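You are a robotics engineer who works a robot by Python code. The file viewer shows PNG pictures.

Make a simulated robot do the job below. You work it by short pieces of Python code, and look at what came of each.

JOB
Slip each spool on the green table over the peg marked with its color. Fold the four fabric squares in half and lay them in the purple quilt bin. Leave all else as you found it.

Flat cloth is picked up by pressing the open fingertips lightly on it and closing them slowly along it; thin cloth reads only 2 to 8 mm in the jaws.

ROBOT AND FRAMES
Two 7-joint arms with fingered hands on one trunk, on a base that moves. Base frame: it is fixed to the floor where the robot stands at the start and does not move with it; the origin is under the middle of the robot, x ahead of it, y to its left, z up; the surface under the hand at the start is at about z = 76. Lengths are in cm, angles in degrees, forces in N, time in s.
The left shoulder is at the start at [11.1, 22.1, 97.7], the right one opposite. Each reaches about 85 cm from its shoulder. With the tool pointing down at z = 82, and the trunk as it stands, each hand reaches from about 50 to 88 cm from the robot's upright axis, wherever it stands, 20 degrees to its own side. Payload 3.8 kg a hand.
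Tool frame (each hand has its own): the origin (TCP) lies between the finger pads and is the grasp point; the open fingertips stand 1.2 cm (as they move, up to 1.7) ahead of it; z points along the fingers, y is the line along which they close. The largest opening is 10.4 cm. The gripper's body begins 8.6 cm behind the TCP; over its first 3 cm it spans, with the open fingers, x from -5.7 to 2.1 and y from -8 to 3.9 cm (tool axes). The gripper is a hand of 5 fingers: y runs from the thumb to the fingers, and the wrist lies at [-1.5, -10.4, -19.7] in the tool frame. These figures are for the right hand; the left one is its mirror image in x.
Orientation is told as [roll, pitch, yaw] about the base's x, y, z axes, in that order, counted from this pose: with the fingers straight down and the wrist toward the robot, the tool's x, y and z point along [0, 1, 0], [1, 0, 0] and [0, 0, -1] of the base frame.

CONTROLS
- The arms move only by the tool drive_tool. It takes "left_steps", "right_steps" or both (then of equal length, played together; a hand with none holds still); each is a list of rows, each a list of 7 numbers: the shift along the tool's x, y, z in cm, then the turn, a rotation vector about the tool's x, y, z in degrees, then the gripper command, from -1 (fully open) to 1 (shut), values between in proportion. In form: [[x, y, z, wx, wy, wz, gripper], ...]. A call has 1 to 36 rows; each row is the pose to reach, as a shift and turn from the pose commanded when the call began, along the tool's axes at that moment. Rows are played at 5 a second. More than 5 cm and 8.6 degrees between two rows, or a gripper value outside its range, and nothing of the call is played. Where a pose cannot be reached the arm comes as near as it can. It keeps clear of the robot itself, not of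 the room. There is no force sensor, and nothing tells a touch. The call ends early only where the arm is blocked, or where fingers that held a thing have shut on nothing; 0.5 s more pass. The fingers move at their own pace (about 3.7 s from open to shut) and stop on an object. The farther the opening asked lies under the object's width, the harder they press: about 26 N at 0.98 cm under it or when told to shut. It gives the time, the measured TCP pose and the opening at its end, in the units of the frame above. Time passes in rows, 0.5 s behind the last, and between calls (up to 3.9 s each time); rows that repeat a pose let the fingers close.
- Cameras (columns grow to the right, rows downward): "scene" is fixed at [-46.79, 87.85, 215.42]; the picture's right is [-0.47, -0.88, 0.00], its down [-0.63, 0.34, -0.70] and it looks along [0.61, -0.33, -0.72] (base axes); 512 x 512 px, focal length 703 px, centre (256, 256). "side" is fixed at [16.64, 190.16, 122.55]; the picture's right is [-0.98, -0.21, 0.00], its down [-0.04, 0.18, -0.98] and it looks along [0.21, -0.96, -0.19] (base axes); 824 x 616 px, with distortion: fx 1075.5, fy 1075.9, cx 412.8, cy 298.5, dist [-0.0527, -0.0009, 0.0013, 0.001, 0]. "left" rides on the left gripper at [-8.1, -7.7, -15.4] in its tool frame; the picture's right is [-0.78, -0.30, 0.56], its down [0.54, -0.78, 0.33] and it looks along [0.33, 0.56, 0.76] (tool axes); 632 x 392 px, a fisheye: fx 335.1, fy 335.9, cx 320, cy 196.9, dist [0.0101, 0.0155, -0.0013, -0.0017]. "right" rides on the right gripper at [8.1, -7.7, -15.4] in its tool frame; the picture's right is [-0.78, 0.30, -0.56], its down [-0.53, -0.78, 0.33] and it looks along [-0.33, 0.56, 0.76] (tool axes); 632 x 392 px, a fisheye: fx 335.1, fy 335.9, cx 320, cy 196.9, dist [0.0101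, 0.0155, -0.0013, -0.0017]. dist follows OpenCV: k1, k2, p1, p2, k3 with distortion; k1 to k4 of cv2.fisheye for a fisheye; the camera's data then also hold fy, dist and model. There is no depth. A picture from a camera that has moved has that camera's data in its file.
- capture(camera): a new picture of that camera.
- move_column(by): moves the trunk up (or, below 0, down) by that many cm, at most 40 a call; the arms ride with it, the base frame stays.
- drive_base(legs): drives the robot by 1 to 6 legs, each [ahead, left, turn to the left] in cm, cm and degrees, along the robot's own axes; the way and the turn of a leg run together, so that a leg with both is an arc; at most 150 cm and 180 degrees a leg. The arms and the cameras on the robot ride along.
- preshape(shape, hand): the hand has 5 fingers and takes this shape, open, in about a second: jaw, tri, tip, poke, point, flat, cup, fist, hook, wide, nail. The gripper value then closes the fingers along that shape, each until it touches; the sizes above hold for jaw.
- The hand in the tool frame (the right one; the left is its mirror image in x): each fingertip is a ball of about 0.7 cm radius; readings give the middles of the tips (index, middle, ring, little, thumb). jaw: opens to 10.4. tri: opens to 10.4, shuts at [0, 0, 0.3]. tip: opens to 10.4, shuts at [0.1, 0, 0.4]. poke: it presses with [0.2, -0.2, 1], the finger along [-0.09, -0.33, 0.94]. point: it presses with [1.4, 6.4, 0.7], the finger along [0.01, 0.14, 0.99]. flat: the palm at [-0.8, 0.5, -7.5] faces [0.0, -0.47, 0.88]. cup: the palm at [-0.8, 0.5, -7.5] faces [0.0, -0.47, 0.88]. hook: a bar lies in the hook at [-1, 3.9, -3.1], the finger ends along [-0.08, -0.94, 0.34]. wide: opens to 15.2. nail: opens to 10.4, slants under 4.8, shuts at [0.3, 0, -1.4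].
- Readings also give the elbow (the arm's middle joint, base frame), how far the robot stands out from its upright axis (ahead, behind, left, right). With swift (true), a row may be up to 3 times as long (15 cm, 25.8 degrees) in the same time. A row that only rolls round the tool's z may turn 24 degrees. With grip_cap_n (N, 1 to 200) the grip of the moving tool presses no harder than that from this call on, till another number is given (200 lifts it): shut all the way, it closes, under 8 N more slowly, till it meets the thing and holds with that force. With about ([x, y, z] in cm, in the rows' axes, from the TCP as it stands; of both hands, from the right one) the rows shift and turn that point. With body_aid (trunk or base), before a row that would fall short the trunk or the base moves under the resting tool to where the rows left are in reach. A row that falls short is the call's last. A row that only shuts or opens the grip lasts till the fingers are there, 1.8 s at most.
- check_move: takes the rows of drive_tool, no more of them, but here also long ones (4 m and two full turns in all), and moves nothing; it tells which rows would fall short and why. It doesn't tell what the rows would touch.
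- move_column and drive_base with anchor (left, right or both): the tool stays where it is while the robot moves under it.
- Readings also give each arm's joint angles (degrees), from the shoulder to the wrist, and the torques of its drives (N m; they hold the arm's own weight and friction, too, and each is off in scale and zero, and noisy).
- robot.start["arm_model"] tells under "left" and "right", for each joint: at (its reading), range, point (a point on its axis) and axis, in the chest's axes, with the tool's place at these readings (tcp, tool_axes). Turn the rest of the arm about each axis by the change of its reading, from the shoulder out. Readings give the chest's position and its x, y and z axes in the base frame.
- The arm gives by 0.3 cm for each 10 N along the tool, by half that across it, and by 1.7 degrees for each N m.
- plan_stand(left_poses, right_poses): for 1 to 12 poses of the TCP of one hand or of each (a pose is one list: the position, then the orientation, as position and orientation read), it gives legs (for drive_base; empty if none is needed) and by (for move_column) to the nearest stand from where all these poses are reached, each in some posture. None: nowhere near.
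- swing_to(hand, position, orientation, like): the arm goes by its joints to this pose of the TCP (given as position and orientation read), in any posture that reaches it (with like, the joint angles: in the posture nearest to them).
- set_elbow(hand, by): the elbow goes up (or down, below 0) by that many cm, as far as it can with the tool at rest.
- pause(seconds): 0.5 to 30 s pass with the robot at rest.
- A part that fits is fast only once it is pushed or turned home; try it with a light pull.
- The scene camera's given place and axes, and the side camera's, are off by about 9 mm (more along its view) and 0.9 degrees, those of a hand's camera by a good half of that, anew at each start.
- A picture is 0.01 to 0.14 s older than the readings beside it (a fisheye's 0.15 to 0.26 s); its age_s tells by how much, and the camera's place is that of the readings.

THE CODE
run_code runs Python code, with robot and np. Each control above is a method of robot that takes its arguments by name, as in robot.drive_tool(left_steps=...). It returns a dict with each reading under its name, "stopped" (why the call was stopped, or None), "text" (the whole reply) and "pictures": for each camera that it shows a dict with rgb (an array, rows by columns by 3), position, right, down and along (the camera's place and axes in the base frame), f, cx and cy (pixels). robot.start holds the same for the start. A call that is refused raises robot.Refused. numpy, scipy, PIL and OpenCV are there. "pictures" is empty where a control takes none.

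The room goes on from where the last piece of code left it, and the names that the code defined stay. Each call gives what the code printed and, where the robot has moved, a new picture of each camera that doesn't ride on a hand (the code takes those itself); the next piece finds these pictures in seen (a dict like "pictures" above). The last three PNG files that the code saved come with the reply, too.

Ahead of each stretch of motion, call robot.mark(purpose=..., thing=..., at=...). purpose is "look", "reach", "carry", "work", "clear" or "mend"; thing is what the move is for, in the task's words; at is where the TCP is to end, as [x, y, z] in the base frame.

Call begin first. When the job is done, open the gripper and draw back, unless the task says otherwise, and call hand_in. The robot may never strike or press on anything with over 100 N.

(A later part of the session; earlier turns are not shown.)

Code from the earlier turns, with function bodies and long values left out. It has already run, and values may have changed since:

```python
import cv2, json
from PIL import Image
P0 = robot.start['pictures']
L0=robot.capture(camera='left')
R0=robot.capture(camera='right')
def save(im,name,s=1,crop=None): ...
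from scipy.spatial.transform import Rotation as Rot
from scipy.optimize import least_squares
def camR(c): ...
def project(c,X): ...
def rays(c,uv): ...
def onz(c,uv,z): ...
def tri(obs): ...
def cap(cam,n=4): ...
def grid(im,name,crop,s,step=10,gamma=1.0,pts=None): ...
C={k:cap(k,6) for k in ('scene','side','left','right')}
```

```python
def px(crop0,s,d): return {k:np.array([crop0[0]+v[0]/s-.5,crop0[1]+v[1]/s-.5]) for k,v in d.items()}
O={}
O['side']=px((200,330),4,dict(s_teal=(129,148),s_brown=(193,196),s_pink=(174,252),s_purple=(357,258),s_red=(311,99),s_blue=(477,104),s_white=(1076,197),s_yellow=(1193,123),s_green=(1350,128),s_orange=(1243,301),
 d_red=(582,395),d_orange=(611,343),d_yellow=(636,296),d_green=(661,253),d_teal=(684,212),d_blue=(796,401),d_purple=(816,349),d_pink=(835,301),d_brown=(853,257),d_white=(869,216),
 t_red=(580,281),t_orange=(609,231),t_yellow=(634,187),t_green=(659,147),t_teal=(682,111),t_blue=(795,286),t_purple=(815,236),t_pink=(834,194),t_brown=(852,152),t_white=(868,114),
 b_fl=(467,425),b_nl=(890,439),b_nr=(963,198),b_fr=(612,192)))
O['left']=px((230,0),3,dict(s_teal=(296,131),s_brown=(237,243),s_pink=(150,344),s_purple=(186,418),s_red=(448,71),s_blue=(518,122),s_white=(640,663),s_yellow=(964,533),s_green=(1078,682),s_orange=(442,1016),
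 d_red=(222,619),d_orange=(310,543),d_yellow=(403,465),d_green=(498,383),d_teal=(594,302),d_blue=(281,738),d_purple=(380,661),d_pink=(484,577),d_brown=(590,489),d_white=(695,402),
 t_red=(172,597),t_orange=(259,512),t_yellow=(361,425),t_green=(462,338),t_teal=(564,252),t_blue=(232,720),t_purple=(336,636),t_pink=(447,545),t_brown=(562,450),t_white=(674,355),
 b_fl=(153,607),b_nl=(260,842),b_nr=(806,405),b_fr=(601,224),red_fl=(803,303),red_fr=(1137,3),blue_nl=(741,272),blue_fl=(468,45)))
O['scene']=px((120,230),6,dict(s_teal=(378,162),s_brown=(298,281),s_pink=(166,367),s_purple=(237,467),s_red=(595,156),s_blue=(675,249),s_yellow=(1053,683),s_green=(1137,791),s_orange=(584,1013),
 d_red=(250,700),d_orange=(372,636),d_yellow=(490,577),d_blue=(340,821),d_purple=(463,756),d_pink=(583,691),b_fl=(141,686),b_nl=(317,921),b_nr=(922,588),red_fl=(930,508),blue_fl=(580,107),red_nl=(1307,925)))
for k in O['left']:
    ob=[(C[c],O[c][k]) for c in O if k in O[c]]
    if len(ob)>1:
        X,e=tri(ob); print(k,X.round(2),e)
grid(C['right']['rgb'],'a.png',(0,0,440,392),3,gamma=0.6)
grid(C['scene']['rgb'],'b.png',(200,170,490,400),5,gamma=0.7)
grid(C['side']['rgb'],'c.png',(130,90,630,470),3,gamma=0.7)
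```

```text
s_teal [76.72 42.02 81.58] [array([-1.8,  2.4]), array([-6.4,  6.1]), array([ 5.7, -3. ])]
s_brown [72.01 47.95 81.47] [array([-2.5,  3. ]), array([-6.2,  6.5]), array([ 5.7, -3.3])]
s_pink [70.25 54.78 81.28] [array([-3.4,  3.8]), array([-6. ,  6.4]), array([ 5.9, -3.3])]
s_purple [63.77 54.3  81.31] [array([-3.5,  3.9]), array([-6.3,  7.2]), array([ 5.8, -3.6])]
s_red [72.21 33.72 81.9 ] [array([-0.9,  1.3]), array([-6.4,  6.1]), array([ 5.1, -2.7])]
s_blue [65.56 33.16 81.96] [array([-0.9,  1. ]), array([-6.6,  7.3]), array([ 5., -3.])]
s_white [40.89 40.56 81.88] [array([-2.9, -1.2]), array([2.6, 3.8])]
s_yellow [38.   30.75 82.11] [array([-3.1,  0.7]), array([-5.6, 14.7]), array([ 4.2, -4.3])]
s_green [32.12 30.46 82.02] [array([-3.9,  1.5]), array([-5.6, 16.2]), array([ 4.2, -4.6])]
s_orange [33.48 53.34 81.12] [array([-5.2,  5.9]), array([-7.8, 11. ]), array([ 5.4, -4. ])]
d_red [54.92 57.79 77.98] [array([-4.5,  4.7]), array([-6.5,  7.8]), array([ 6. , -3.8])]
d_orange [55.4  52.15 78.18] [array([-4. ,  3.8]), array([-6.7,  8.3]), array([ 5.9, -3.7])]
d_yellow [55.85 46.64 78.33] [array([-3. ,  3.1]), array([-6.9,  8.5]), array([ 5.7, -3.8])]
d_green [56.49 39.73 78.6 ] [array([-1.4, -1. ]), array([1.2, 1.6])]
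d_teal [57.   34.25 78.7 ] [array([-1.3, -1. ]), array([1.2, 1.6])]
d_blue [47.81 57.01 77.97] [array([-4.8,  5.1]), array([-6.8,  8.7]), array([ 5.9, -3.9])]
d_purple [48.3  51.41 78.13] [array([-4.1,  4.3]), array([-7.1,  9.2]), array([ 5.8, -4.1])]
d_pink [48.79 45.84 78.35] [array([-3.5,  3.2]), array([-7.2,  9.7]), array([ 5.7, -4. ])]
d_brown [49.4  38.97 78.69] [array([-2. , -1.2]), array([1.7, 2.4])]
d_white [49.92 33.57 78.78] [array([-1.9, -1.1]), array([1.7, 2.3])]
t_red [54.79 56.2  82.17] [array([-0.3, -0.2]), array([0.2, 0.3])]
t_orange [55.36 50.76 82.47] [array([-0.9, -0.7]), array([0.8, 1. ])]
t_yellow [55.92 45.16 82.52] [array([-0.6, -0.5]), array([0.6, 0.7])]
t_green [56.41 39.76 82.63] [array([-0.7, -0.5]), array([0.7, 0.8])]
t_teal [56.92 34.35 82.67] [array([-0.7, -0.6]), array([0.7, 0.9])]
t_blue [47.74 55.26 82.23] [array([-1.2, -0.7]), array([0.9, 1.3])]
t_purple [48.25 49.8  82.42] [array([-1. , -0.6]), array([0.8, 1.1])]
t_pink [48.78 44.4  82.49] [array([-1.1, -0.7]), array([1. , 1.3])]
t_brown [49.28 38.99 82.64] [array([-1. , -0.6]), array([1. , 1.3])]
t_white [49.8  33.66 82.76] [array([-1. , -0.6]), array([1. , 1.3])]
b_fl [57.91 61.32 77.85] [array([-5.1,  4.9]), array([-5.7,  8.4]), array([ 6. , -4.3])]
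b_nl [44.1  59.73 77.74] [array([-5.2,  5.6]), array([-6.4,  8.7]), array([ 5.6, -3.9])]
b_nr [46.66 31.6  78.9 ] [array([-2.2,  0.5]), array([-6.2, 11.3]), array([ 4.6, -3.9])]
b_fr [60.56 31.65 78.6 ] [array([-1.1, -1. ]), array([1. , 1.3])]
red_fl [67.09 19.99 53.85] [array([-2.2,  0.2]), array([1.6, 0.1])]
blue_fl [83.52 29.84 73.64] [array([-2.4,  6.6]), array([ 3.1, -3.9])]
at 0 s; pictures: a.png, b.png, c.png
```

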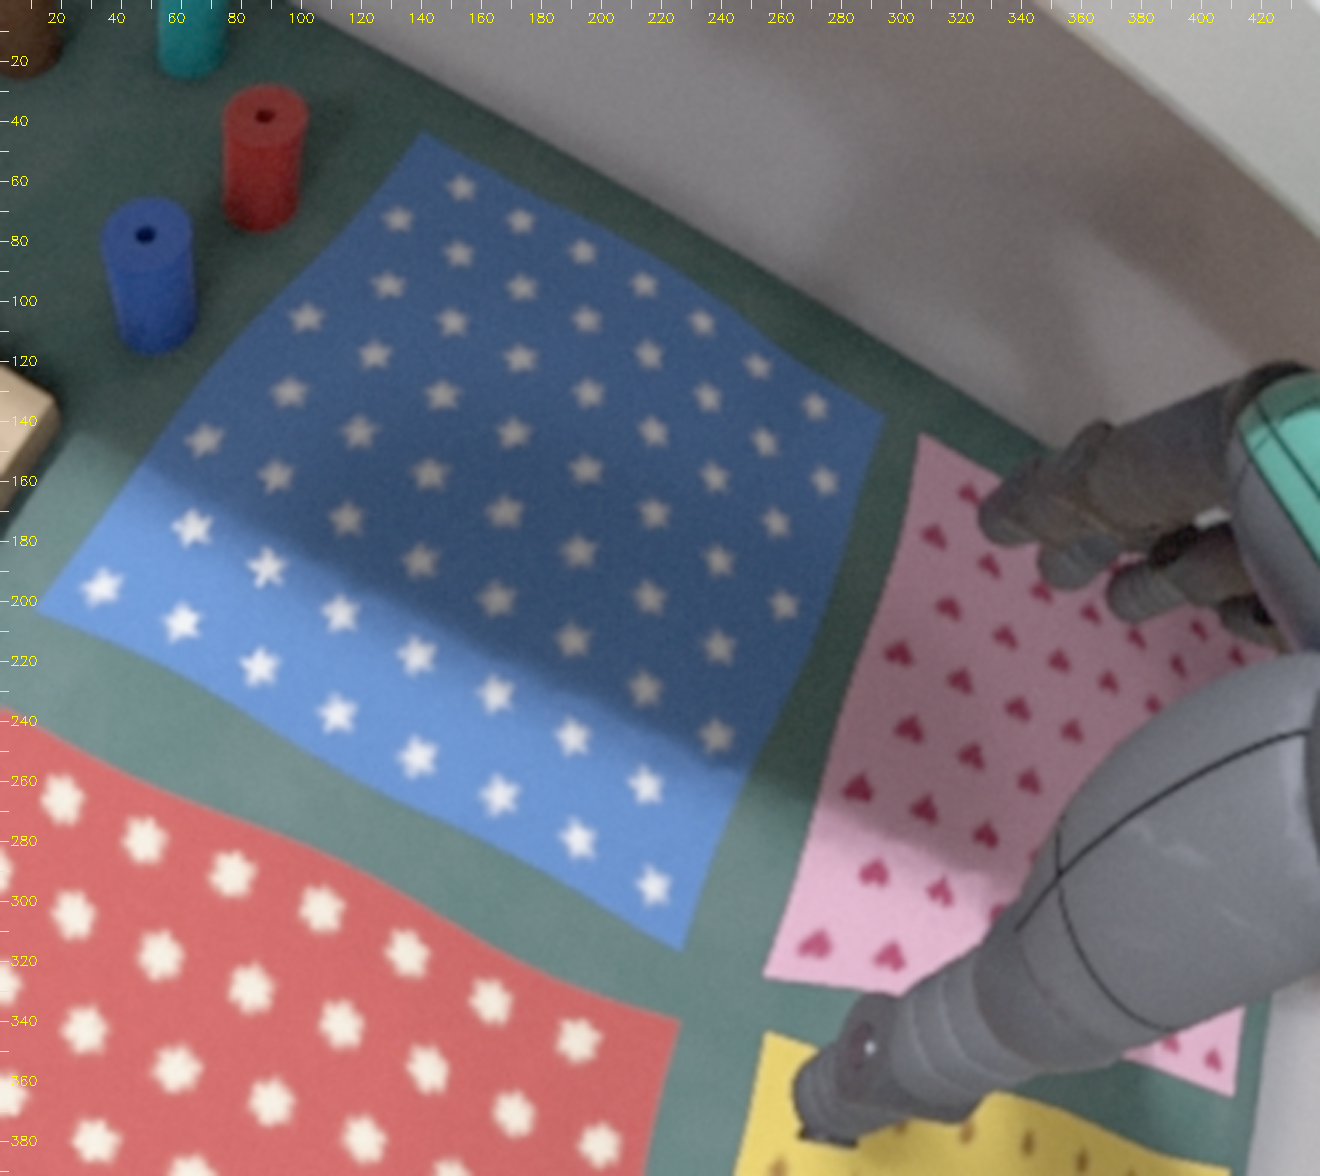

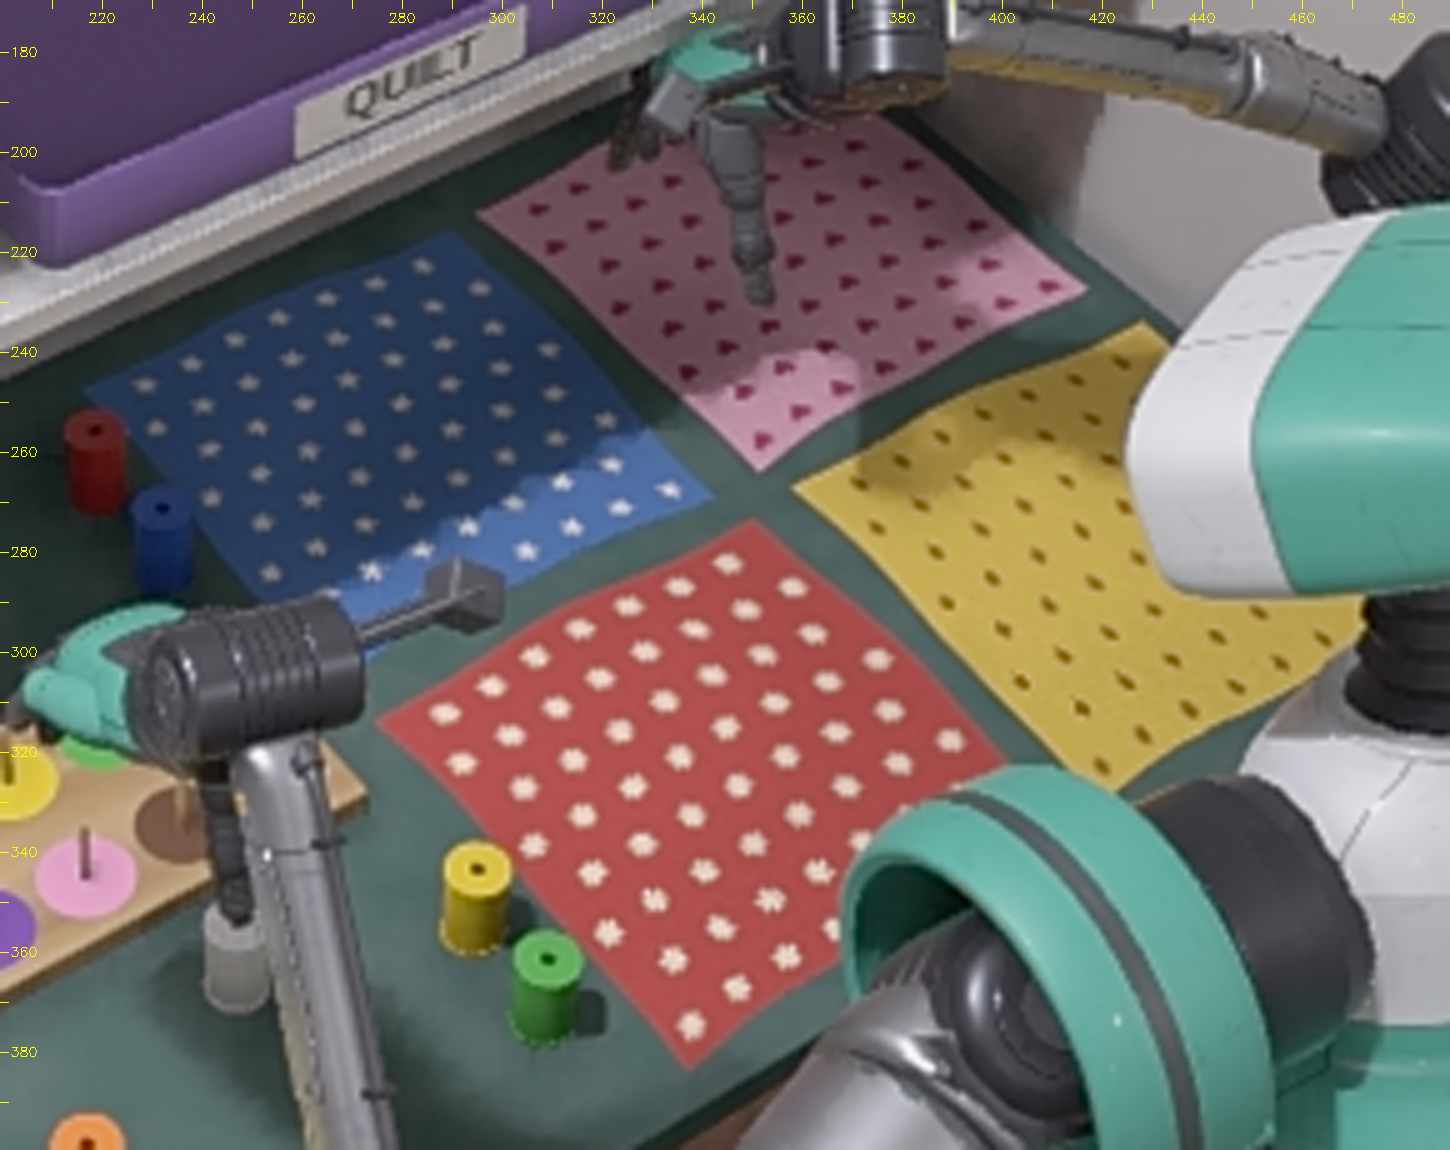

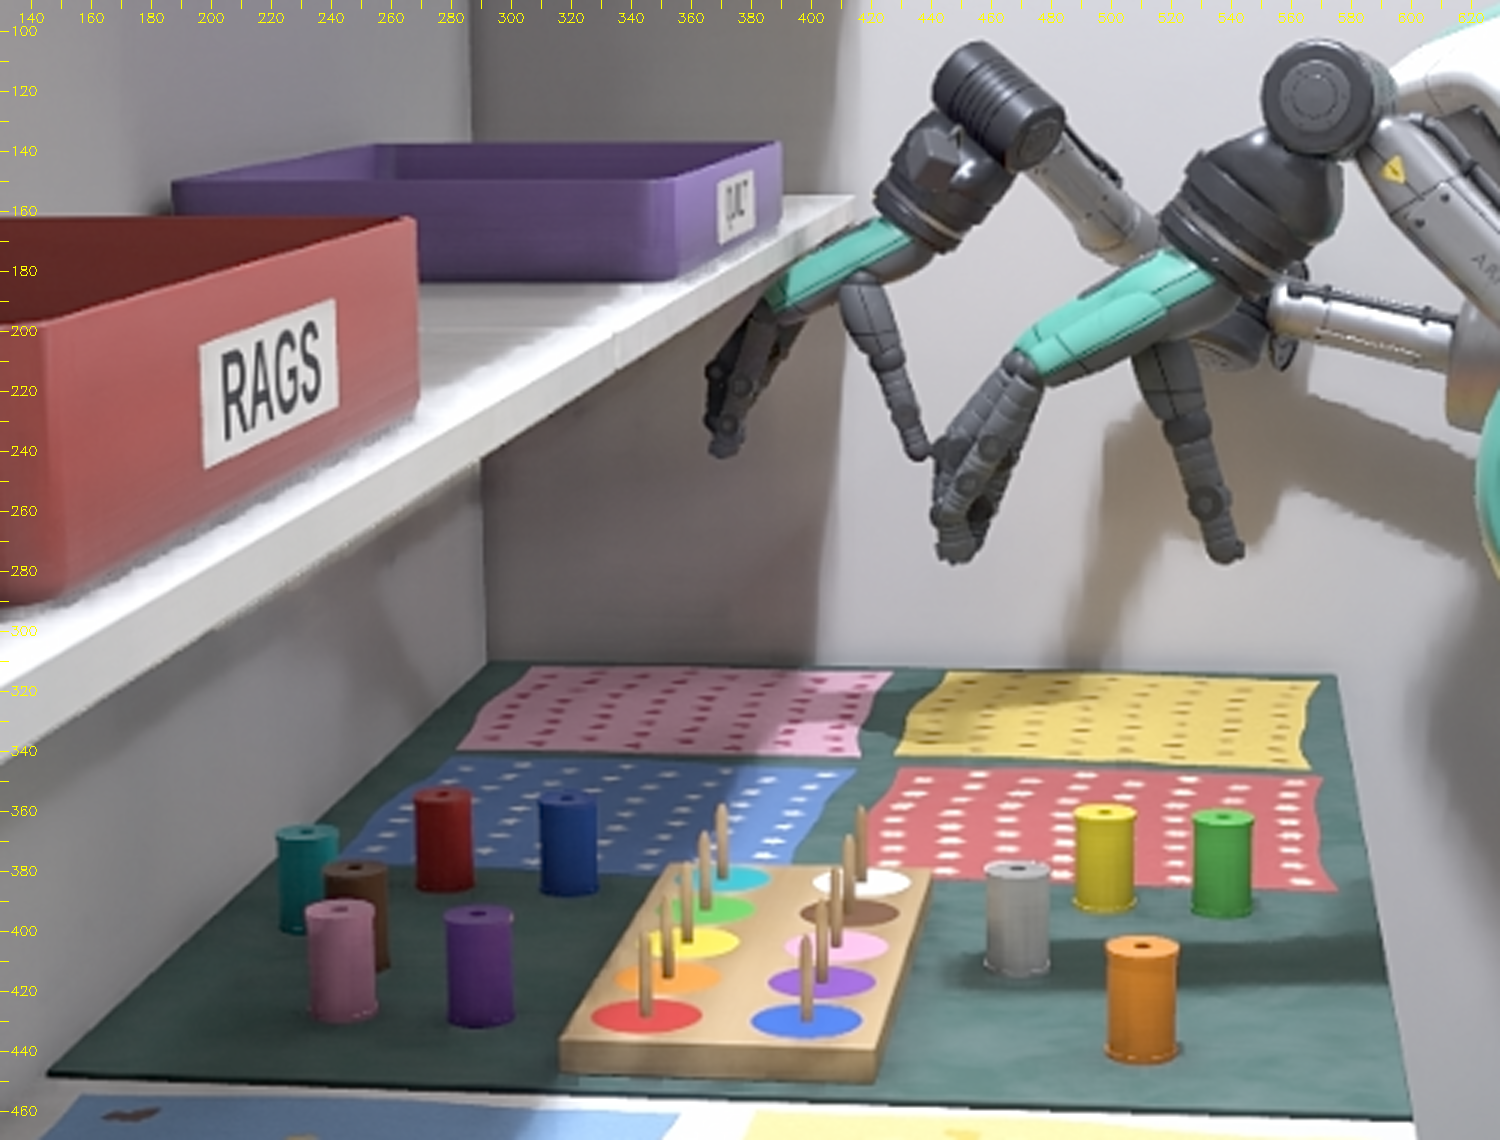

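```python
O['right']=px((0,0),3,dict(s_red=(264,116),s_blue=(145,235),blue_fl=(422,131),blue_fr=(884,413),blue_nr=(682,950),blue_nl=(38,610),pink_fl=(919,432),pink_nl=(763,975),pink_nr=(1234,1097),yellow_fl=(765,1032),red_fr=(680,1020),b_fr=(57,397)))
O['scene'].update(px((200,170),5,dict(blue_fl=(82,390),blue_fr=(452,228),blue_nr=(714,496),pink_fl=(474,214),pink_nl=(759,472),pink_nr=(1089,289),yellow_fl=(790,488),yellow_fr=(1143,320),red_fr=(754,517),red_fl=(375,723),red_nl=(689,1071))))
O['side'].update(px((130,90),3,dict(pink_fr=(531,667),pink_nr=(894,672),pink_nl=(861,756),pink_fl=(457,749),yellow_fr=(946,673),yellow_nr=(1320,681),yellow_nl=(1311,769),yellow_fl=(894,755),red_fr=(900,767),red_nr=(1323,777),red_nl=(1338,891),blue_nr=(857,768),blue_fr=(452,757),
  tab_fl=(46,1071),tab_nl=(1413,1115),tab_nr=(1336,674),tab_fr=(487,661),B_nl=(668,179),B_nr=(778,142),B_fl=(174,181),B_fr=(378,144),B_bnl=(668,281),S_r=(855,196),S_seam=(617,332))))
O['scene'].update(px((80,80),3,dict(B_nl=(388,380),B_nr=(800,203),B_fr=(623,64),B_fl=(226,218),B_bnl=(390,431),S_r=(1073,143),S_seam=(148,560),tab_fl=(58,640),tab_nl=(422,1153))))
def adj(c,p):
    c=dict(c); Rm=camR(c)@Rot.from_rotvec(np.radians(p[3:])).as_matrix().T
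    c['position']=c['position']+p[:3]; c['right'],c['down'],c['along']=Rm; return c
cams=['scene','side','left','right']
names=sorted({k for c in O for k in O[c]})
def flat(k): return k.split('_')[0] in('blue','red','pink','yellow','tab')
X0=[]
for k in names:
    ob=[(C[c],O[c][k]) for c in O if k in O[c]]
    X0.append(onz(ob[0][0],ob[0][1],76)[0] if flat(k) else tri(ob)[0])
X0=np.array(X0)
sp={'scene':(.6,.6),'side':(.6,.6),'left':(.35,.4),'right':(.35,.4)}
def res(v):
    cp=v[:24].reshape(4,6); zs=v[24:29]; X=v[29:].reshape(-1,3); r=[]
    for i,c in enumerate(cams):
        cc=adj(C[c],cp[i]); ks=list(O[c]); idx=[names.index(k) for k in ks]
        w=np.array([.3 if k[0] in 'BS' else 1 for k in ks])[:,None]
        r+=list(((project(cc,X[idx])-np.array([O[c][k] for k in ks]))*w/0.5).ravel())
        r+=list(cp[i,:3]/sp[c][0])+list(cp[i,3:]/sp[c][1])
    for j,k in enumerate(names):
        if flat(k): r.append((X[j,2]-zs[0]-(0 if k[0]=='t' else .15))/.08)
        elif k[:2]=='s_': r.append((X[j,2]-zs[1])/.02)
        elif k[:2]=='d_': r.append((X[j,2]-zs[2])/.02)
        elif k[:2]=='b_': r.append((X[j,2]-zs[2])/.08)
        elif k[:2]=='t_':
            r.append((X[j,2]-zs[3])/.02); r+=list((X[j,:2]-X[names.index('d_'+k[2:]),:2])/.02)
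    r.append((zs[0]-76)/.4); r.append(zs[4])
    return np.array(r)
sol=least_squares(res,np.r_[np.zeros(24),76,81,78,82,0,X0.ravel()],loss='soft_l1')
cp=sol.x[:24].reshape(4,6); print(cp.round(2),sol.x[24:29].round(2), np.sqrt(np.mean(sol.fun**2)))
W={k:x for k,x in zip(names,sol.x[29:].reshape(-1,3))}
CA={c:adj(C[c],cp[i]) for i,c in enumerate(cams)}
for k in names: print(k,W[k].round(2),[np.round(project(CA[c],W[k])[0]-O[c][k],1).tolist() for c in cams if k in O[c]])
```

```text
[[ 0.29 -0.09  0.42 -0.43  0.02 -0.32]
 [ 0.13 -0.26 -0.17  0.34 -0.23  0.22]
 [-0.37  0.33  0.53  0.76  0.47  0.13]
 [ 0.13 -0.14 -0.58  0.7   0.3   0.07]] [75.93 81.   77.81 81.76  0.  ] 0.5344922094496629
B_bnl [ 58.16  41.66 109.05] [[0.3, 0.7], [-0.4, -0.3]]
B_fl [ 81.99  44.33 113.77] [[-0.1, -0.1], [0.1, 0.1]]
B_fr [ 86.     5.76 113.75] [[-0.1, -0.1], [0.1, 0.1]]
B_nl [ 58.14  41.55 113.9 ] [[0.6, 1.2], [-0.6, -0.5]]
B_nr [ 61.97   3.42 113.89] [[0.3, 0.5], [-0.3, -0.3]]
S_r [ 63.75 -26.52 108.8 ] [[-0.2, -0.3], [0.2, 0.2]]
S_seam [ 54.64  62.14 108.75] [[0.2, 0.5], [-0.2, -0.2]]
b_fl [58.11 61.22 77.77] [[-0.1, -0.4], [-0.3, -0.4], [0.3, 1.5]]
b_fr [61.24 32.29 77.72] [[-0.5, -0.4], [-0.2, -0.4], [-0.3, 0.4]]
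b_nl [44.27 59.63 77.73] [[-0.5, -0.0], [-0.1, -0.6], [0.2, 0.2]]
b_nr [47.42 30.73 77.78] [[-0.0, -0.2], [-0.0, -0.2], [0.0, 0.1]]
blue_fl [80.86 30.17 76.09] [[0.1, 0.1], [-0.7, 0.0], [0.1, 0.3]]
blue_fr [82.69  5.17 76.09] [[-0.3, 0.3], [-0.2, -0.1], [0.1, 0.2]]
blue_nl [55.48 28.56 76.08] [[0.4, 0.1], [-0.0, -0.2]]
blue_nr [57.29  3.38 76.1 ] [[0.1, 0.1], [0.3, 0.2], [0.1, -0.2]]
d_blue [48.03 56.84 77.81] [[0.1, 0.0], [0.0, -0.1], [0.3, 0.2]]
d_brown [49.8  39.84 77.81] [[0.1, 0.0], [0.4, 0.2]]
d_green [56.98 40.64 77.81] [[-0.2, -0.2], [0.2, 0.1]]
d_orange [55.79 51.96 77.81] [[-0.0, 0.2], [-0.3, 0.1], [0.1, 0.3]]
d_pink [49.21 45.51 77.81] [[0.2, 0.0], [0.1, 0.1], [0.2, 0.1]]
d_purple [48.61 51.17 77.81] [[0.2, -0.1], [0.2, 0.0], [0.2, -0.0]]
d_red [55.16 57.64 77.81] [[0.0, 0.1], [0.1, -0.1], [0.1, 0.3]]
d_teal [57.55 34.99 77.81] [[-0.1, -0.1], [0.0, 0.2]]
d_white [50.38 34.24 77.81] [[0.2, 0.0], [0.1, 0.1]]
d_yellow [56.39 46.29 77.81] [[0.1, -0.2], [-0.0, 0.0], [0.1, -0.2]]
pink_fl [83.02  3.27 76.11] [[0.3, 0.3], [-0.2, 0.1], [0.0, 0.0]]
pink_fr [ 86.22 -21.83  76.08] [[-0.0, -0.0]]
pink_nl [57.74  0.2  76.09] [[-0.1, -0.2], [0.2, 0.2], [0.0, -0.0]]
pink_nr [ 60.85 -25.01  76.09] [[0.4, -0.1], [0.0, -0.1], [-0.2, -0.1]]
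red_fl [52.33 27.47 76.07] [[0.1, -0.6], [-0.0, 0.2]]
red_fr [54.93  2.43 76.1 ] [[-0.1, 0.2], [-0.4, -0.1], [-0.1, 0.2], [0.1, 0.2]]
red_nl [26.81 25.   76.06] [[-0.2, -0.4], [0.2, 0.0]]
red_nr [29.44  0.   76.08] [[-0.0, 0.0]]
s_blue [66.59 32.37 81.  ] [[-0.0, 0.2], [0.0, -0.1], [0.1, 0.2], [0.1, -0.1]]
s_brown [72.66 47.61 81.  ] [[-0.0, 0.1], [-0.0, 0.0], [0.0, -0.0]]
s_green [32.53 29.57 81.  ] [[0.2, -0.4], [-0.1, 0.0], [-0.0, 0.1]]
s_orange [33.63 53.18 81.  ] [[-0.4, 0.1], [0.1, 0.1], [0.1, -0.1]]
s_pink [70.71 54.57 81.  ] [[-0.0, 0.2], [-0.0, -0.2], [0.0, -0.0]]
s_purple [64.21 54.09 81.  ] [[-0.1, 0.1], [-0.2, -0.0], [0.3, 0.1]]
s_red [73.29 32.94 80.99] [[-0.0, 0.3], [0.0, -0.0], [0.1, -0.3], [-0.1, -0.2]]
s_teal [77.55 41.53 80.99] [[0.2, 0.1], [0.1, -0.1], [-0.4, -0.1]]
s_white [41.22 41.48 81.  ] [[-0.2, 0.1], [0.1, 0.1]]
s_yellow [38.61 29.82 80.99] [[-0.0, -0.3], [-0.4, -0.2], [0.1, 0.3]]
t_blue [48.02 56.83 81.76] [[0.1, -0.0], [-1.0, -0.3]]
t_brown [49.8  39.84 81.76] [[0.2, 0.4], [-0.8, -0.8]]
t_green [56.98 40.64 81.77] [[-0.0, 0.6], [-0.0, -0.0]]
t_orange [55.79 51.97 81.77] [[-0.3, 0.5], [1.0, -0.0]]
t_pink [49.21 45.51 81.76] [[0.3, 0.1], [-0.8, -0.6]]
t_purple [48.61 51.17 81.76] [[0.3, 0.6], [-1.0, -0.4]]
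t_red [55.16 57.64 81.76] [[0.1, -0.1], [-0.6, -1.0]]
t_teal [57.55 34.99 81.76] [[0.1, 0.2], [-0.0, -0.2]]
t_white [50.38 34.24 81.76] [[0.3, 0.5], [-0.5, -0.9]]
t_yellow [56.39 46.28 81.77] [[0.1, 0.6], [-0.1, 0.2]]
tab_fl [80.77 64.87 75.88] [[-0.6, -0.5], [0.2, -0.1]]
tab_fr [ 90.18 -23.92  75.93] [[-0.0, 0.0]]
tab_nl [21.44 58.51 75.9 ] [[0.0, 0.4], [-0.2, -0.3]]
tab_nr [ 30.78 -30.86  75.93] [[0.0, 0.0]]
yellow_fl [55.85 -0.67 76.08] [[0.2, -0.0], [0.1, -0.0], [-0.0, -0.1]]
yellow_fr [ 57.35 -26.02  76.04] [[-0.1, 0.0], [0.1, -0.5]]
yellow_nl [30.31 -1.9  76.08] [[0.0, -0.0]]
yellow_nr [ 31.65 -27.62  76.08] [[0.0, 0.0]]
at 0 s; pictures: none, as the robot has not moved
```

```python
TH=np.radians(6.0); U=np.array([np.cos(TH),np.sin(TH),0]); V=np.array([-np.sin(TH),np.cos(TH),0]); Z=np.array([0,0,1.])
def uv(X): X=np.asarray(X,float); return np.stack([X@U,X@V,X@Z],-1)
def xyz(u,v,z): return u*U+v*V+z*Z
for k in names:
    if k[0]!='t' or k[:3]=='tab': print(k,uv(W[k]).round(1))
def onu(c,p,u):
    d=rays(c,p); t=(u-c['position']@U)/(d@U); return c['position']+d*t[:,None]
grid(C['scene']['rgb'],'a.png',(0,0,512,340),3,gamma=0.8)
grid(C['side']['rgb'],'b.png',(412,0,824,616),2,gamma=0.7)
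R0m=np.array([[0,1,0],[1,0,0],[0,0,-1.]]).T
def ori2R(o): return Rot.from_euler('xyz',o,degrees=True).as_matrix()@R0m
def R2ori(R): return Rot.from_matrix(R@R0m.T).as_euler('xyz',degrees=True)
st=robot.start
def rel(p0,R0_,p,R,g): return list(R0_.T@(np.asarray(p)-p0))+list(np.degrees(Rot.from_matrix(R0_.T@R).as_rotvec()))+[g]
p0=np.array(st['left_position']); Rl=ori2R(st['left_orientation'])
for k in ['orange','green','teal','pink']:
    r=robot.check_move(left_steps=[rel(p0,Rl,W['s_'+k]+[0,0,-1.3],ori2R([0,0,6]),0)])
    print(k,r)
```

```text
B_bnl [ 62.2  35.4 109.1]
B_fl [ 86.2  35.5 113.8]
B_fr [ 86.1  -3.3 113.7]
B_nl [ 62.2  35.2 113.9]
B_nr [ 62.   -3.1 113.9]
S_r [ 60.6 -33.  108.8]
S_seam [ 60.8  56.1 108.7]
b_fl [64.2 54.8 77.8]
b_fr [64.3 25.7 77.7]
b_nl [50.3 54.7 77.7]
b_nr [50.4 25.6 77.8]
blue_fl [83.6 21.6 76.1]
blue_fr [82.8 -3.5 76.1]
blue_nl [58.2 22.6 76.1]
blue_nr [57.3 -2.6 76.1]
d_blue [53.7 51.5 77.8]
d_brown [53.7 34.4 77.8]
d_green [60.9 34.5 77.8]
d_orange [60.9 45.8 77.8]
d_pink [53.7 40.1 77.8]
d_purple [53.7 45.8 77.8]
d_red [60.9 51.6 77.8]
d_teal [60.9 28.8 77.8]
d_white [53.7 28.8 77.8]
d_yellow [60.9 40.1 77.8]
pink_fl [82.9 -5.4 76.1]
pink_fr [ 83.5 -30.7  76.1]
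pink_nl [57.4 -5.8 76.1]
pink_nr [ 57.9 -31.2  76.1]
red_fl [54.9 21.9 76.1]
red_fr [54.9 -3.3 76.1]
red_nl [29.3 22.1 76.1]
red_nr [29.3 -3.1 76.1]
s_blue [69.6 25.2 81. ]
s_brown [77.2 39.8 81. ]
s_green [35.4 26.  81. ]
s_orange [39.  49.4 81. ]
s_pink [76.  46.9 81. ]
s_purple [69.5 47.1 81. ]
s_red [76.3 25.1 81. ]
s_teal [81.5 33.2 81. ]
s_white [45.3 36.9 81. ]
s_yellow [41.5 25.6 81. ]
tab_fl [87.1 56.1 75.9]
tab_fr [ 87.2 -33.2  75.9]
tab_nl [27.4 55.9 75.9]
tab_nr [ 27.4 -33.9  75.9]
yellow_fl [55.5 -6.5 76.1]
yellow_fr [ 54.3 -31.9  76. ]
yellow_nl [29.9 -5.1 76.1]
yellow_nr [ 28.6 -30.8  76.1]
orange {'stopped': None, 'text': 'every row is in reach\nleft fingertips at the last pose, as now bent (base frame): [[39.5, 53.2, 79.4], [39.4, 54.9, 79.3], [39.3, 56.6, 79.7], [38.8, 58.1, 81.6], [27.8, 52.6, 79.5]]', 'every row is in reach': '', 'left fingertips at the last pose, as now bent (base frame)': [[39.5, 53.2, 79.4], [39.4, 54.9, 79.3], [39.3, 56.6, 79.7], [38.8, 58.1, 81.6], [27.8, 52.6, 79.5]], 'pictures': {}}
green {'stopped': None, 'text': 'left hand would fall short: row 1 (row 1: joint 4 at its end (1 is at the shoulder); short by 13.6 cm and 3.0 degrees; the last pose is in reach with the trunk moved by 20.0 cm; with body_aid the robot looks for a place from which the rows are in reach)\nleft fingertips at the last pose, as now bent (base frame): [[38.3, 29.6, 79.4], [38.3, 31.3, 79.3], [38.2, 33.0, 79.7], [37.7, 34.4, 81.6], [26.6, 29.0, 79.5]]', 'left hand would fall short': 'row 1 (row 1: joint 4 at its end (1 is at the shoulder); short by 13.6 cm and 3.0 degrees; the last pose is in reach with the trunk moved by 20.0 cm; with body_aid the robot looks for a place from which the rows are in reach)', 'left fingertips at the last pose, as now bent (base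 frame)': [[38.3, 29.6, 79.4], [38.3, 31.3, 79.3], [38.2, 33.0, 79.7], [37.7, 34.4, 81.6], [26.6, 29.0, 79.5]], 'pictures': {}}
teal {'stopped': None, 'text': 'every row is in reach\nleft fingertips at the last pose, as now bent (base frame): [[83.4, 41.5, 79.5], [83.3, 43.2, 79.4], [83.2, 44.9, 79.8], [82.7, 46.4, 81.7], [71.7, 40.9, 79.6]]', 'every row is in reach': '', 'left fingertips at the last pose, as now bent (base frame)': [[83.4, 41.5, 79.5], [83.3, 43.2, 79.4], [83.2, 44.9, 79.8], [82.7, 46.4, 81.7], [71.7, 40.9, 79.6]], 'pictures': {}}
pink {'stopped': None, 'text': 'every row is in reach\nleft fingertips at the last pose, as now bent (base frame): [[76.5, 54.6, 79.5], [76.4, 56.3, 79.4], [76.4, 58.0, 79.8], [75.9, 59.4, 81.7], [64.8, 53.9, 79.6]]', 'every row is in reach': '', 'left fingertips at the last pose, as now bent (base frame)': [[76.5, 54.6, 79.5], [76.4, 56.3, 79.4], [76.4, 58.0, 79.8], [75.9, 59.4, 81.7], [64.8, 53.9, 79.6]], 'pictures': {}}
at 0 s; pictures: scene, side, a.png, b.png
```

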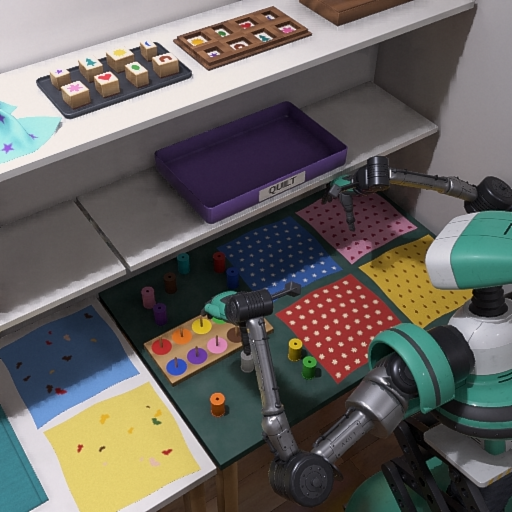

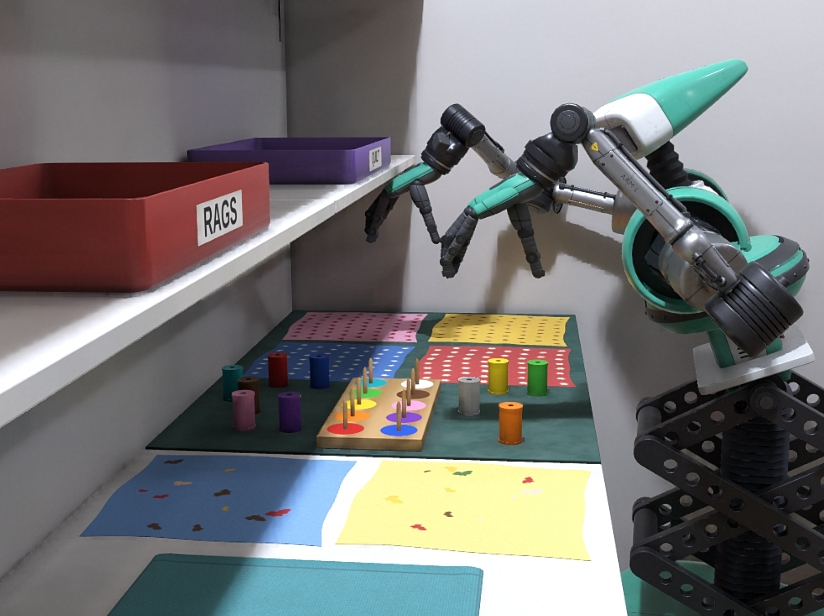

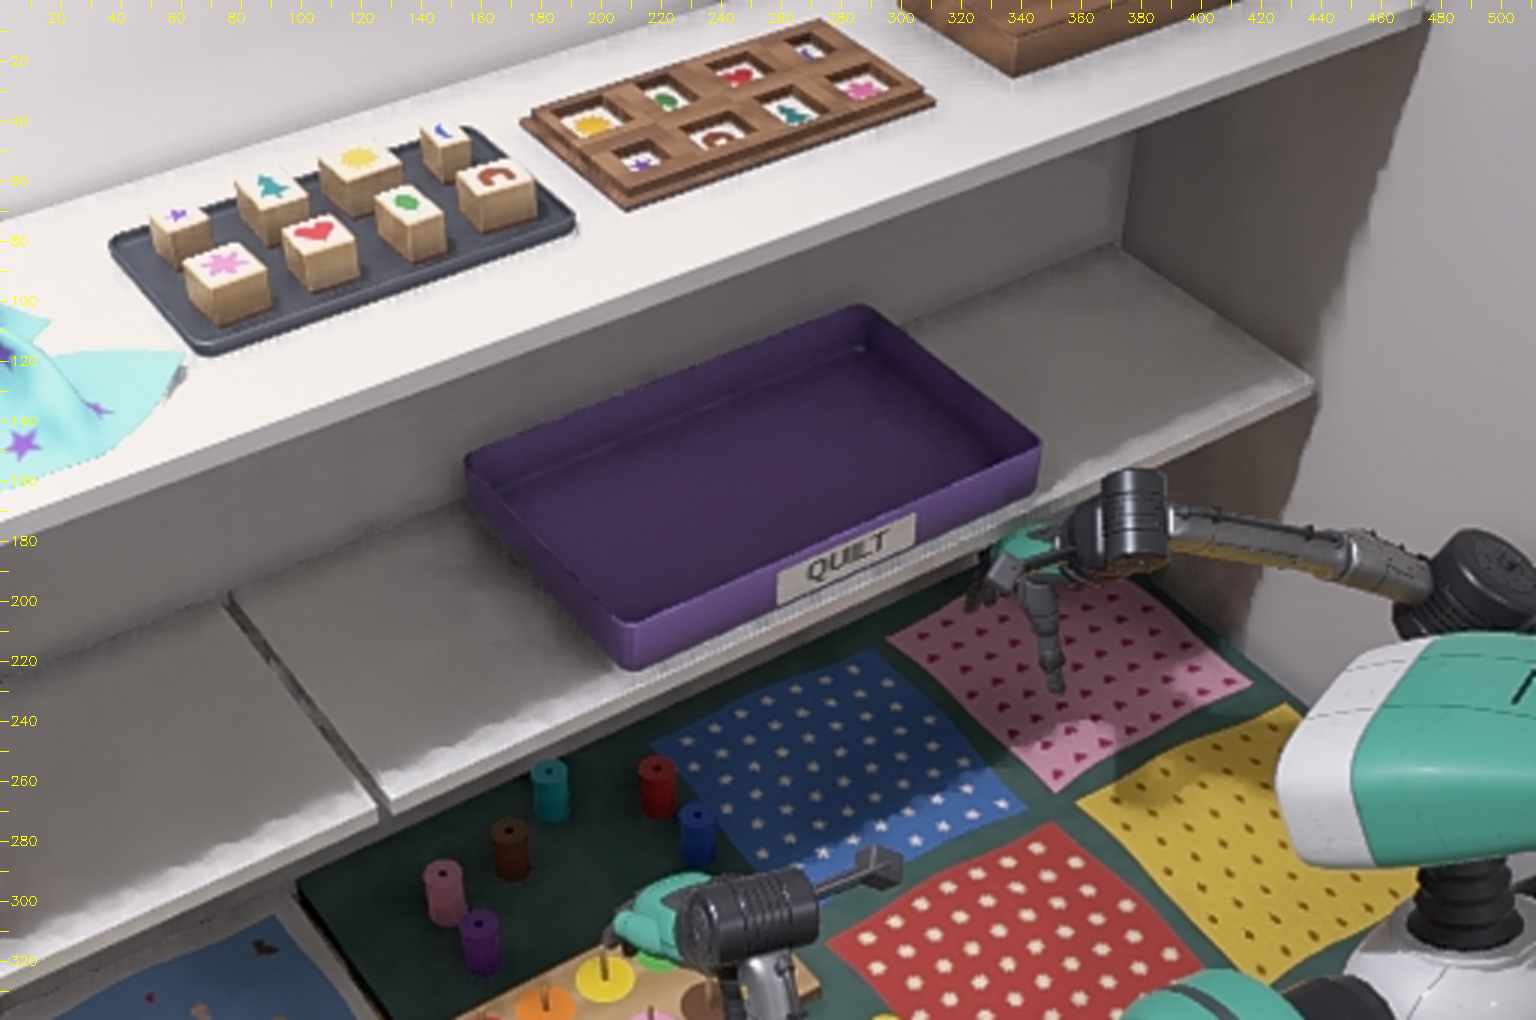

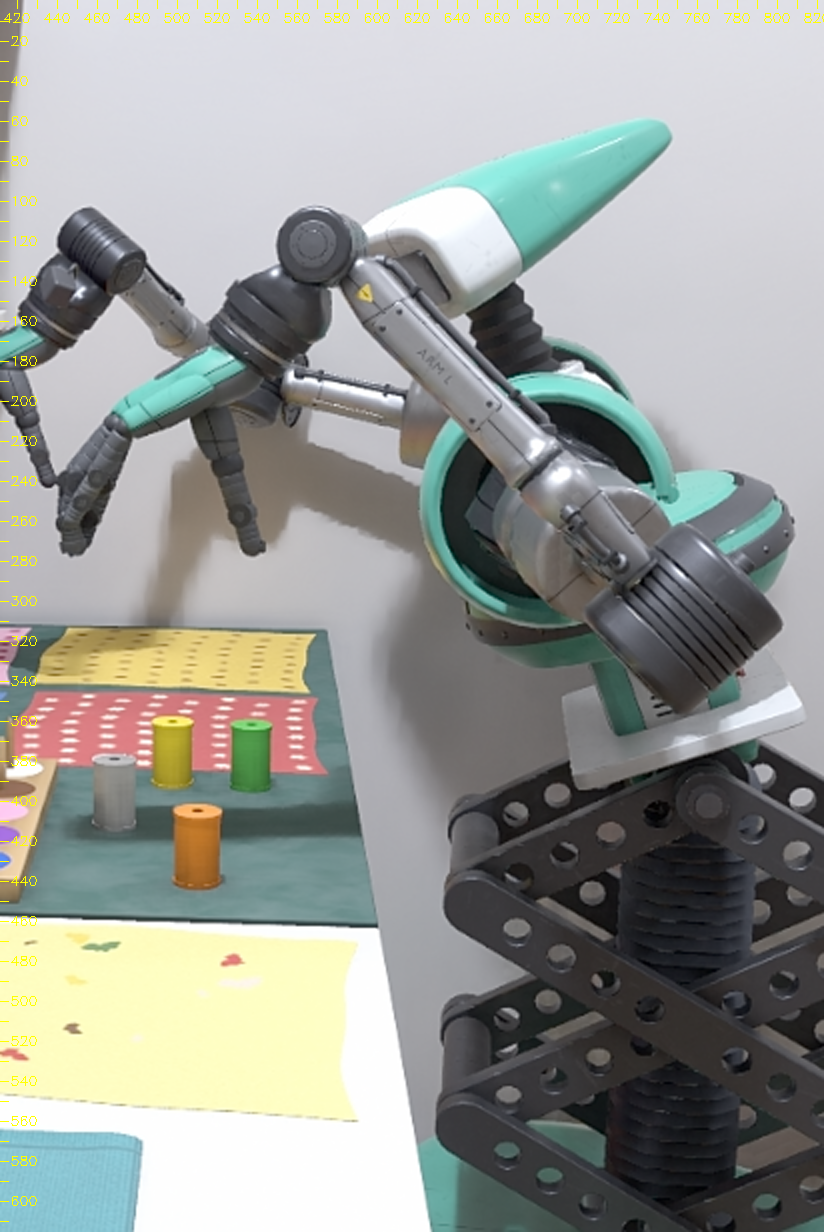

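```python
print('upper shelf',[uv(onu(CA['scene'],[p],60.7)[0]).round(1) for p in [(0,174),(0,180.5),(475,1),(474,7.5)]])
print('upper shelf back',[uv(onu(CA['scene'],[p],87.2)[0]).round(1) for p in [(0,73),(213,0)]])
print('lower shelf under',[uv(onu(CA['scene'],[p],60.7)[0]).round(1) for p in [(131,265.5),(131,271)]],[uv(onu(CA['side'],[p],60.7)[0]).round(1) for p in [(130,319),(130,345),(335,201),(335,214)]])
print('corner',uv(onz(CA['scene'],[(371,81)],108.8)[0]).round(1))
AM=robot.start['arm_model']
def fk(side,q,frames=False):
    m=AM[side]; R=np.eye(3); t=np.zeros(3); pts=[]; axs=[]
    for i in range(7):
        p=np.array(m['point'][i]); a=np.array(m['axis'][i]); a=a/np.linalg.norm(a)
        pts.append(R@p+t); axs.append(R@a)
        th=np.radians(q[i]-m['at'][i]); K=np.array([[0,-a[2],a[1]],[a[2],0,-a[0]],[-a[1],a[0],0]])
        Ri=np.eye(3)+np.sin(th)*K+(1-np.cos(th))*K@K
        t=R@(p-Ri@p)+t; R=R@Ri
    P=R@np.array(m['tcp'])+t; Rt=R@np.array(m['tool_axes']).T
    return (P,Rt,np.array(pts),np.array(axs)) if frames else (P,Rt)
def chest(st): return np.array(st['chest position']),np.array(st['chest axes']).T
def fkw(side,q,ch):
    P,R,pts,axs=fk(side,q,True); c,Rc=ch
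    return Rc@P+c,Rc@R,pts@Rc.T+c,axs@Rc.T
def ik(side,P,R,ch,q0,it=60):
    q=np.array(q0,float); rg=np.array(AM[side]['range'])
    for _ in range(it):
        p,Rr,pts,axs=fkw(side,q,ch)
        e=np.r_[P-p,20*Rot.from_matrix(R@Rr.T).as_rotvec()]
        if np.linalg.norm(e)<0.01: break
        J=np.r_[np.cross(axs,p-pts).T,20*axs.T]
        free=np.ones(7,bool)
        for _2 in range(3):
            Jf=J*free; dq=np.degrees(Jf.T@np.linalg.solve(Jf@Jf.T+1.0*np.eye(6),e))
            bad=((q+dq<rg[:,0]+1)&(dq<0))|((q+dq>rg[:,1]-1)&(dq>0))
            if not (bad&free).any(): break
            free&=~bad
        dq*=min(1,15/max(abs(dq).max(),1e-9)); q=np.clip(q+dq,rg[:,0]+1,rg[:,1]-1)
    return q,np.linalg.norm(e)
for s in ('left','right'):
    p,R,pts,axs=fkw(s,st[s+'_joint angles'],chest(st)); print(s,p.round(2),R2ori(R).round(1),uv(pts).round(1))
ch=chest(st)
for k in ['s_orange','s_white','s_yellow','s_green','s_purple','s_pink','s_brown','s_teal','s_red','s_blue','d_red','d_white','d_teal','d_blue']:
    P=W[k].copy(); P[2]=79.7 if k[0]=='s' else 81.6
    for yaw in (6,):
        q,e=ik('left',P,ori2R([0,0,yaw]),ch,st['left_joint angles']); p,R,pts,axs=fkw('left',q,ch)
        print(k,yaw,round(e,2),q.round(0),'elbow',uv(pts[3]).round(0),'wrist',uv(pts[5]).round(0))
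```

```text
upper shelf [array([ 60.7,  75.2, 142.3]), array([ 60.7,  75.5, 141.1]), array([ 60.7, -36.3, 142. ]), array([ 60.7, -36.5, 140.4])]
upper shelf back [array([ 87.2,  64.9, 144.3]), array([ 87.2,  17.2, 146. ])]
lower shelf under [array([ 60.7,  55.7, 109. ]), array([ 60.7,  55.9, 107.4])] [array([ 60.7, 125.8, 108.7]), array([ 60.7, 126. , 107.1]), array([ 60.7,  56.8, 108.7]), array([ 60.7,  57. , 107.1])]
corner [ 86.9 -33.3 108.8]
left [37.16 46.45 97.94] [-0.2  0.3 -0.4] [[ 12.7  14.   97.7]
 [ 13.4  20.8  97.7]
 [ 11.4  29.2  96.2]
 [  8.6  49.6  94.7]
 [ 16.3  50.1 102.5]
 [ 31.7  45.  117.7]
 [ 35.   44.7 113.3]]
right [59.42  5.21 96.18] [-0.3  0.2 -0.2] [[  9.5 -16.3  97.7]
 [  8.7 -23.2  97.7]
 [ 17.  -25.7  99. ]
 [ 37.  -29.  103. ]
 [ 42.8 -20.9 107.4]
 [ 49.2  -1.3 115.9]
 [ 52.4  -1.7 111.5]]
s_orange 6 0.0 [-45.  42.  84. 126.  86. -72.  -7.] elbow [-2. 44. 89.] wrist [29. 51. 99.]
s_white 6 0.01 [-54.  58.  83. 138.  74. -66.  25.] elbow [ 4. 48. 94.] wrist [35. 38. 99.]
s_yellow 6 11.76 [-65.  89.  94. 120.  94. -81.  32.] elbow [19. 50. 98.] wrist [ 47.  33. 102.]
s_green 6 15.35 [-65.  80.  94. 120. 104. -82.  21.] elbow [14. 50. 98.] wrist [ 45.  39. 102.]
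s_purple 6 0.0 [-59. 104.  80.  73.  90. -54.   3.] elbow [26. 47. 99.] wrist [59. 49. 99.]
s_pink 6 0.0 [-64. 121.  84.  48.  97. -54.  -7.] elbow [33. 42. 99.] wrist [66. 48. 99.]
s_brown 6 0.0 [-60. 123.  78.  58.  92. -52.   8.] elbow [ 34.  42. 100.] wrist [67. 41. 99.]
s_teal 6 0.0 [-63. 136.  81.  46.  91. -53.  10.] elbow [ 38.  36. 100.] wrist [71. 35. 99.]
s_red 6 0.0 [-59. 128.  78.  75.  77. -56.  35.] elbow [ 36.  40. 101.] wrist [66. 27. 99.]
s_blue 6 0.0 [-61. 116.  83.  95.  69. -61.  43.] elbow [31. 44. 99.] wrist [59. 27. 99.]
d_red 6 0.0 [-53.  87.  81.  87.  89. -60.  -1.] elbow [18. 50. 98.] wrist [ 50.  53. 101.]
d_white 6 0.01 [-57.  85.  86. 130.  68. -69.  46.] elbow [17. 50. 98.] wrist [ 43.  30. 101.]
d_teal 6 0.0 [-58.  98.  84. 115.  69. -66.  43.] elbow [23. 48. 99.] wrist [ 50.  30. 101.]
d_blue 6 0.0 [-50.  73.  82. 101.  86. -64.  -0.] elbow [11. 50. 95.] wrist [ 43.  53. 101.]
at 0 s; pictures: none, as the robot has not moved
```

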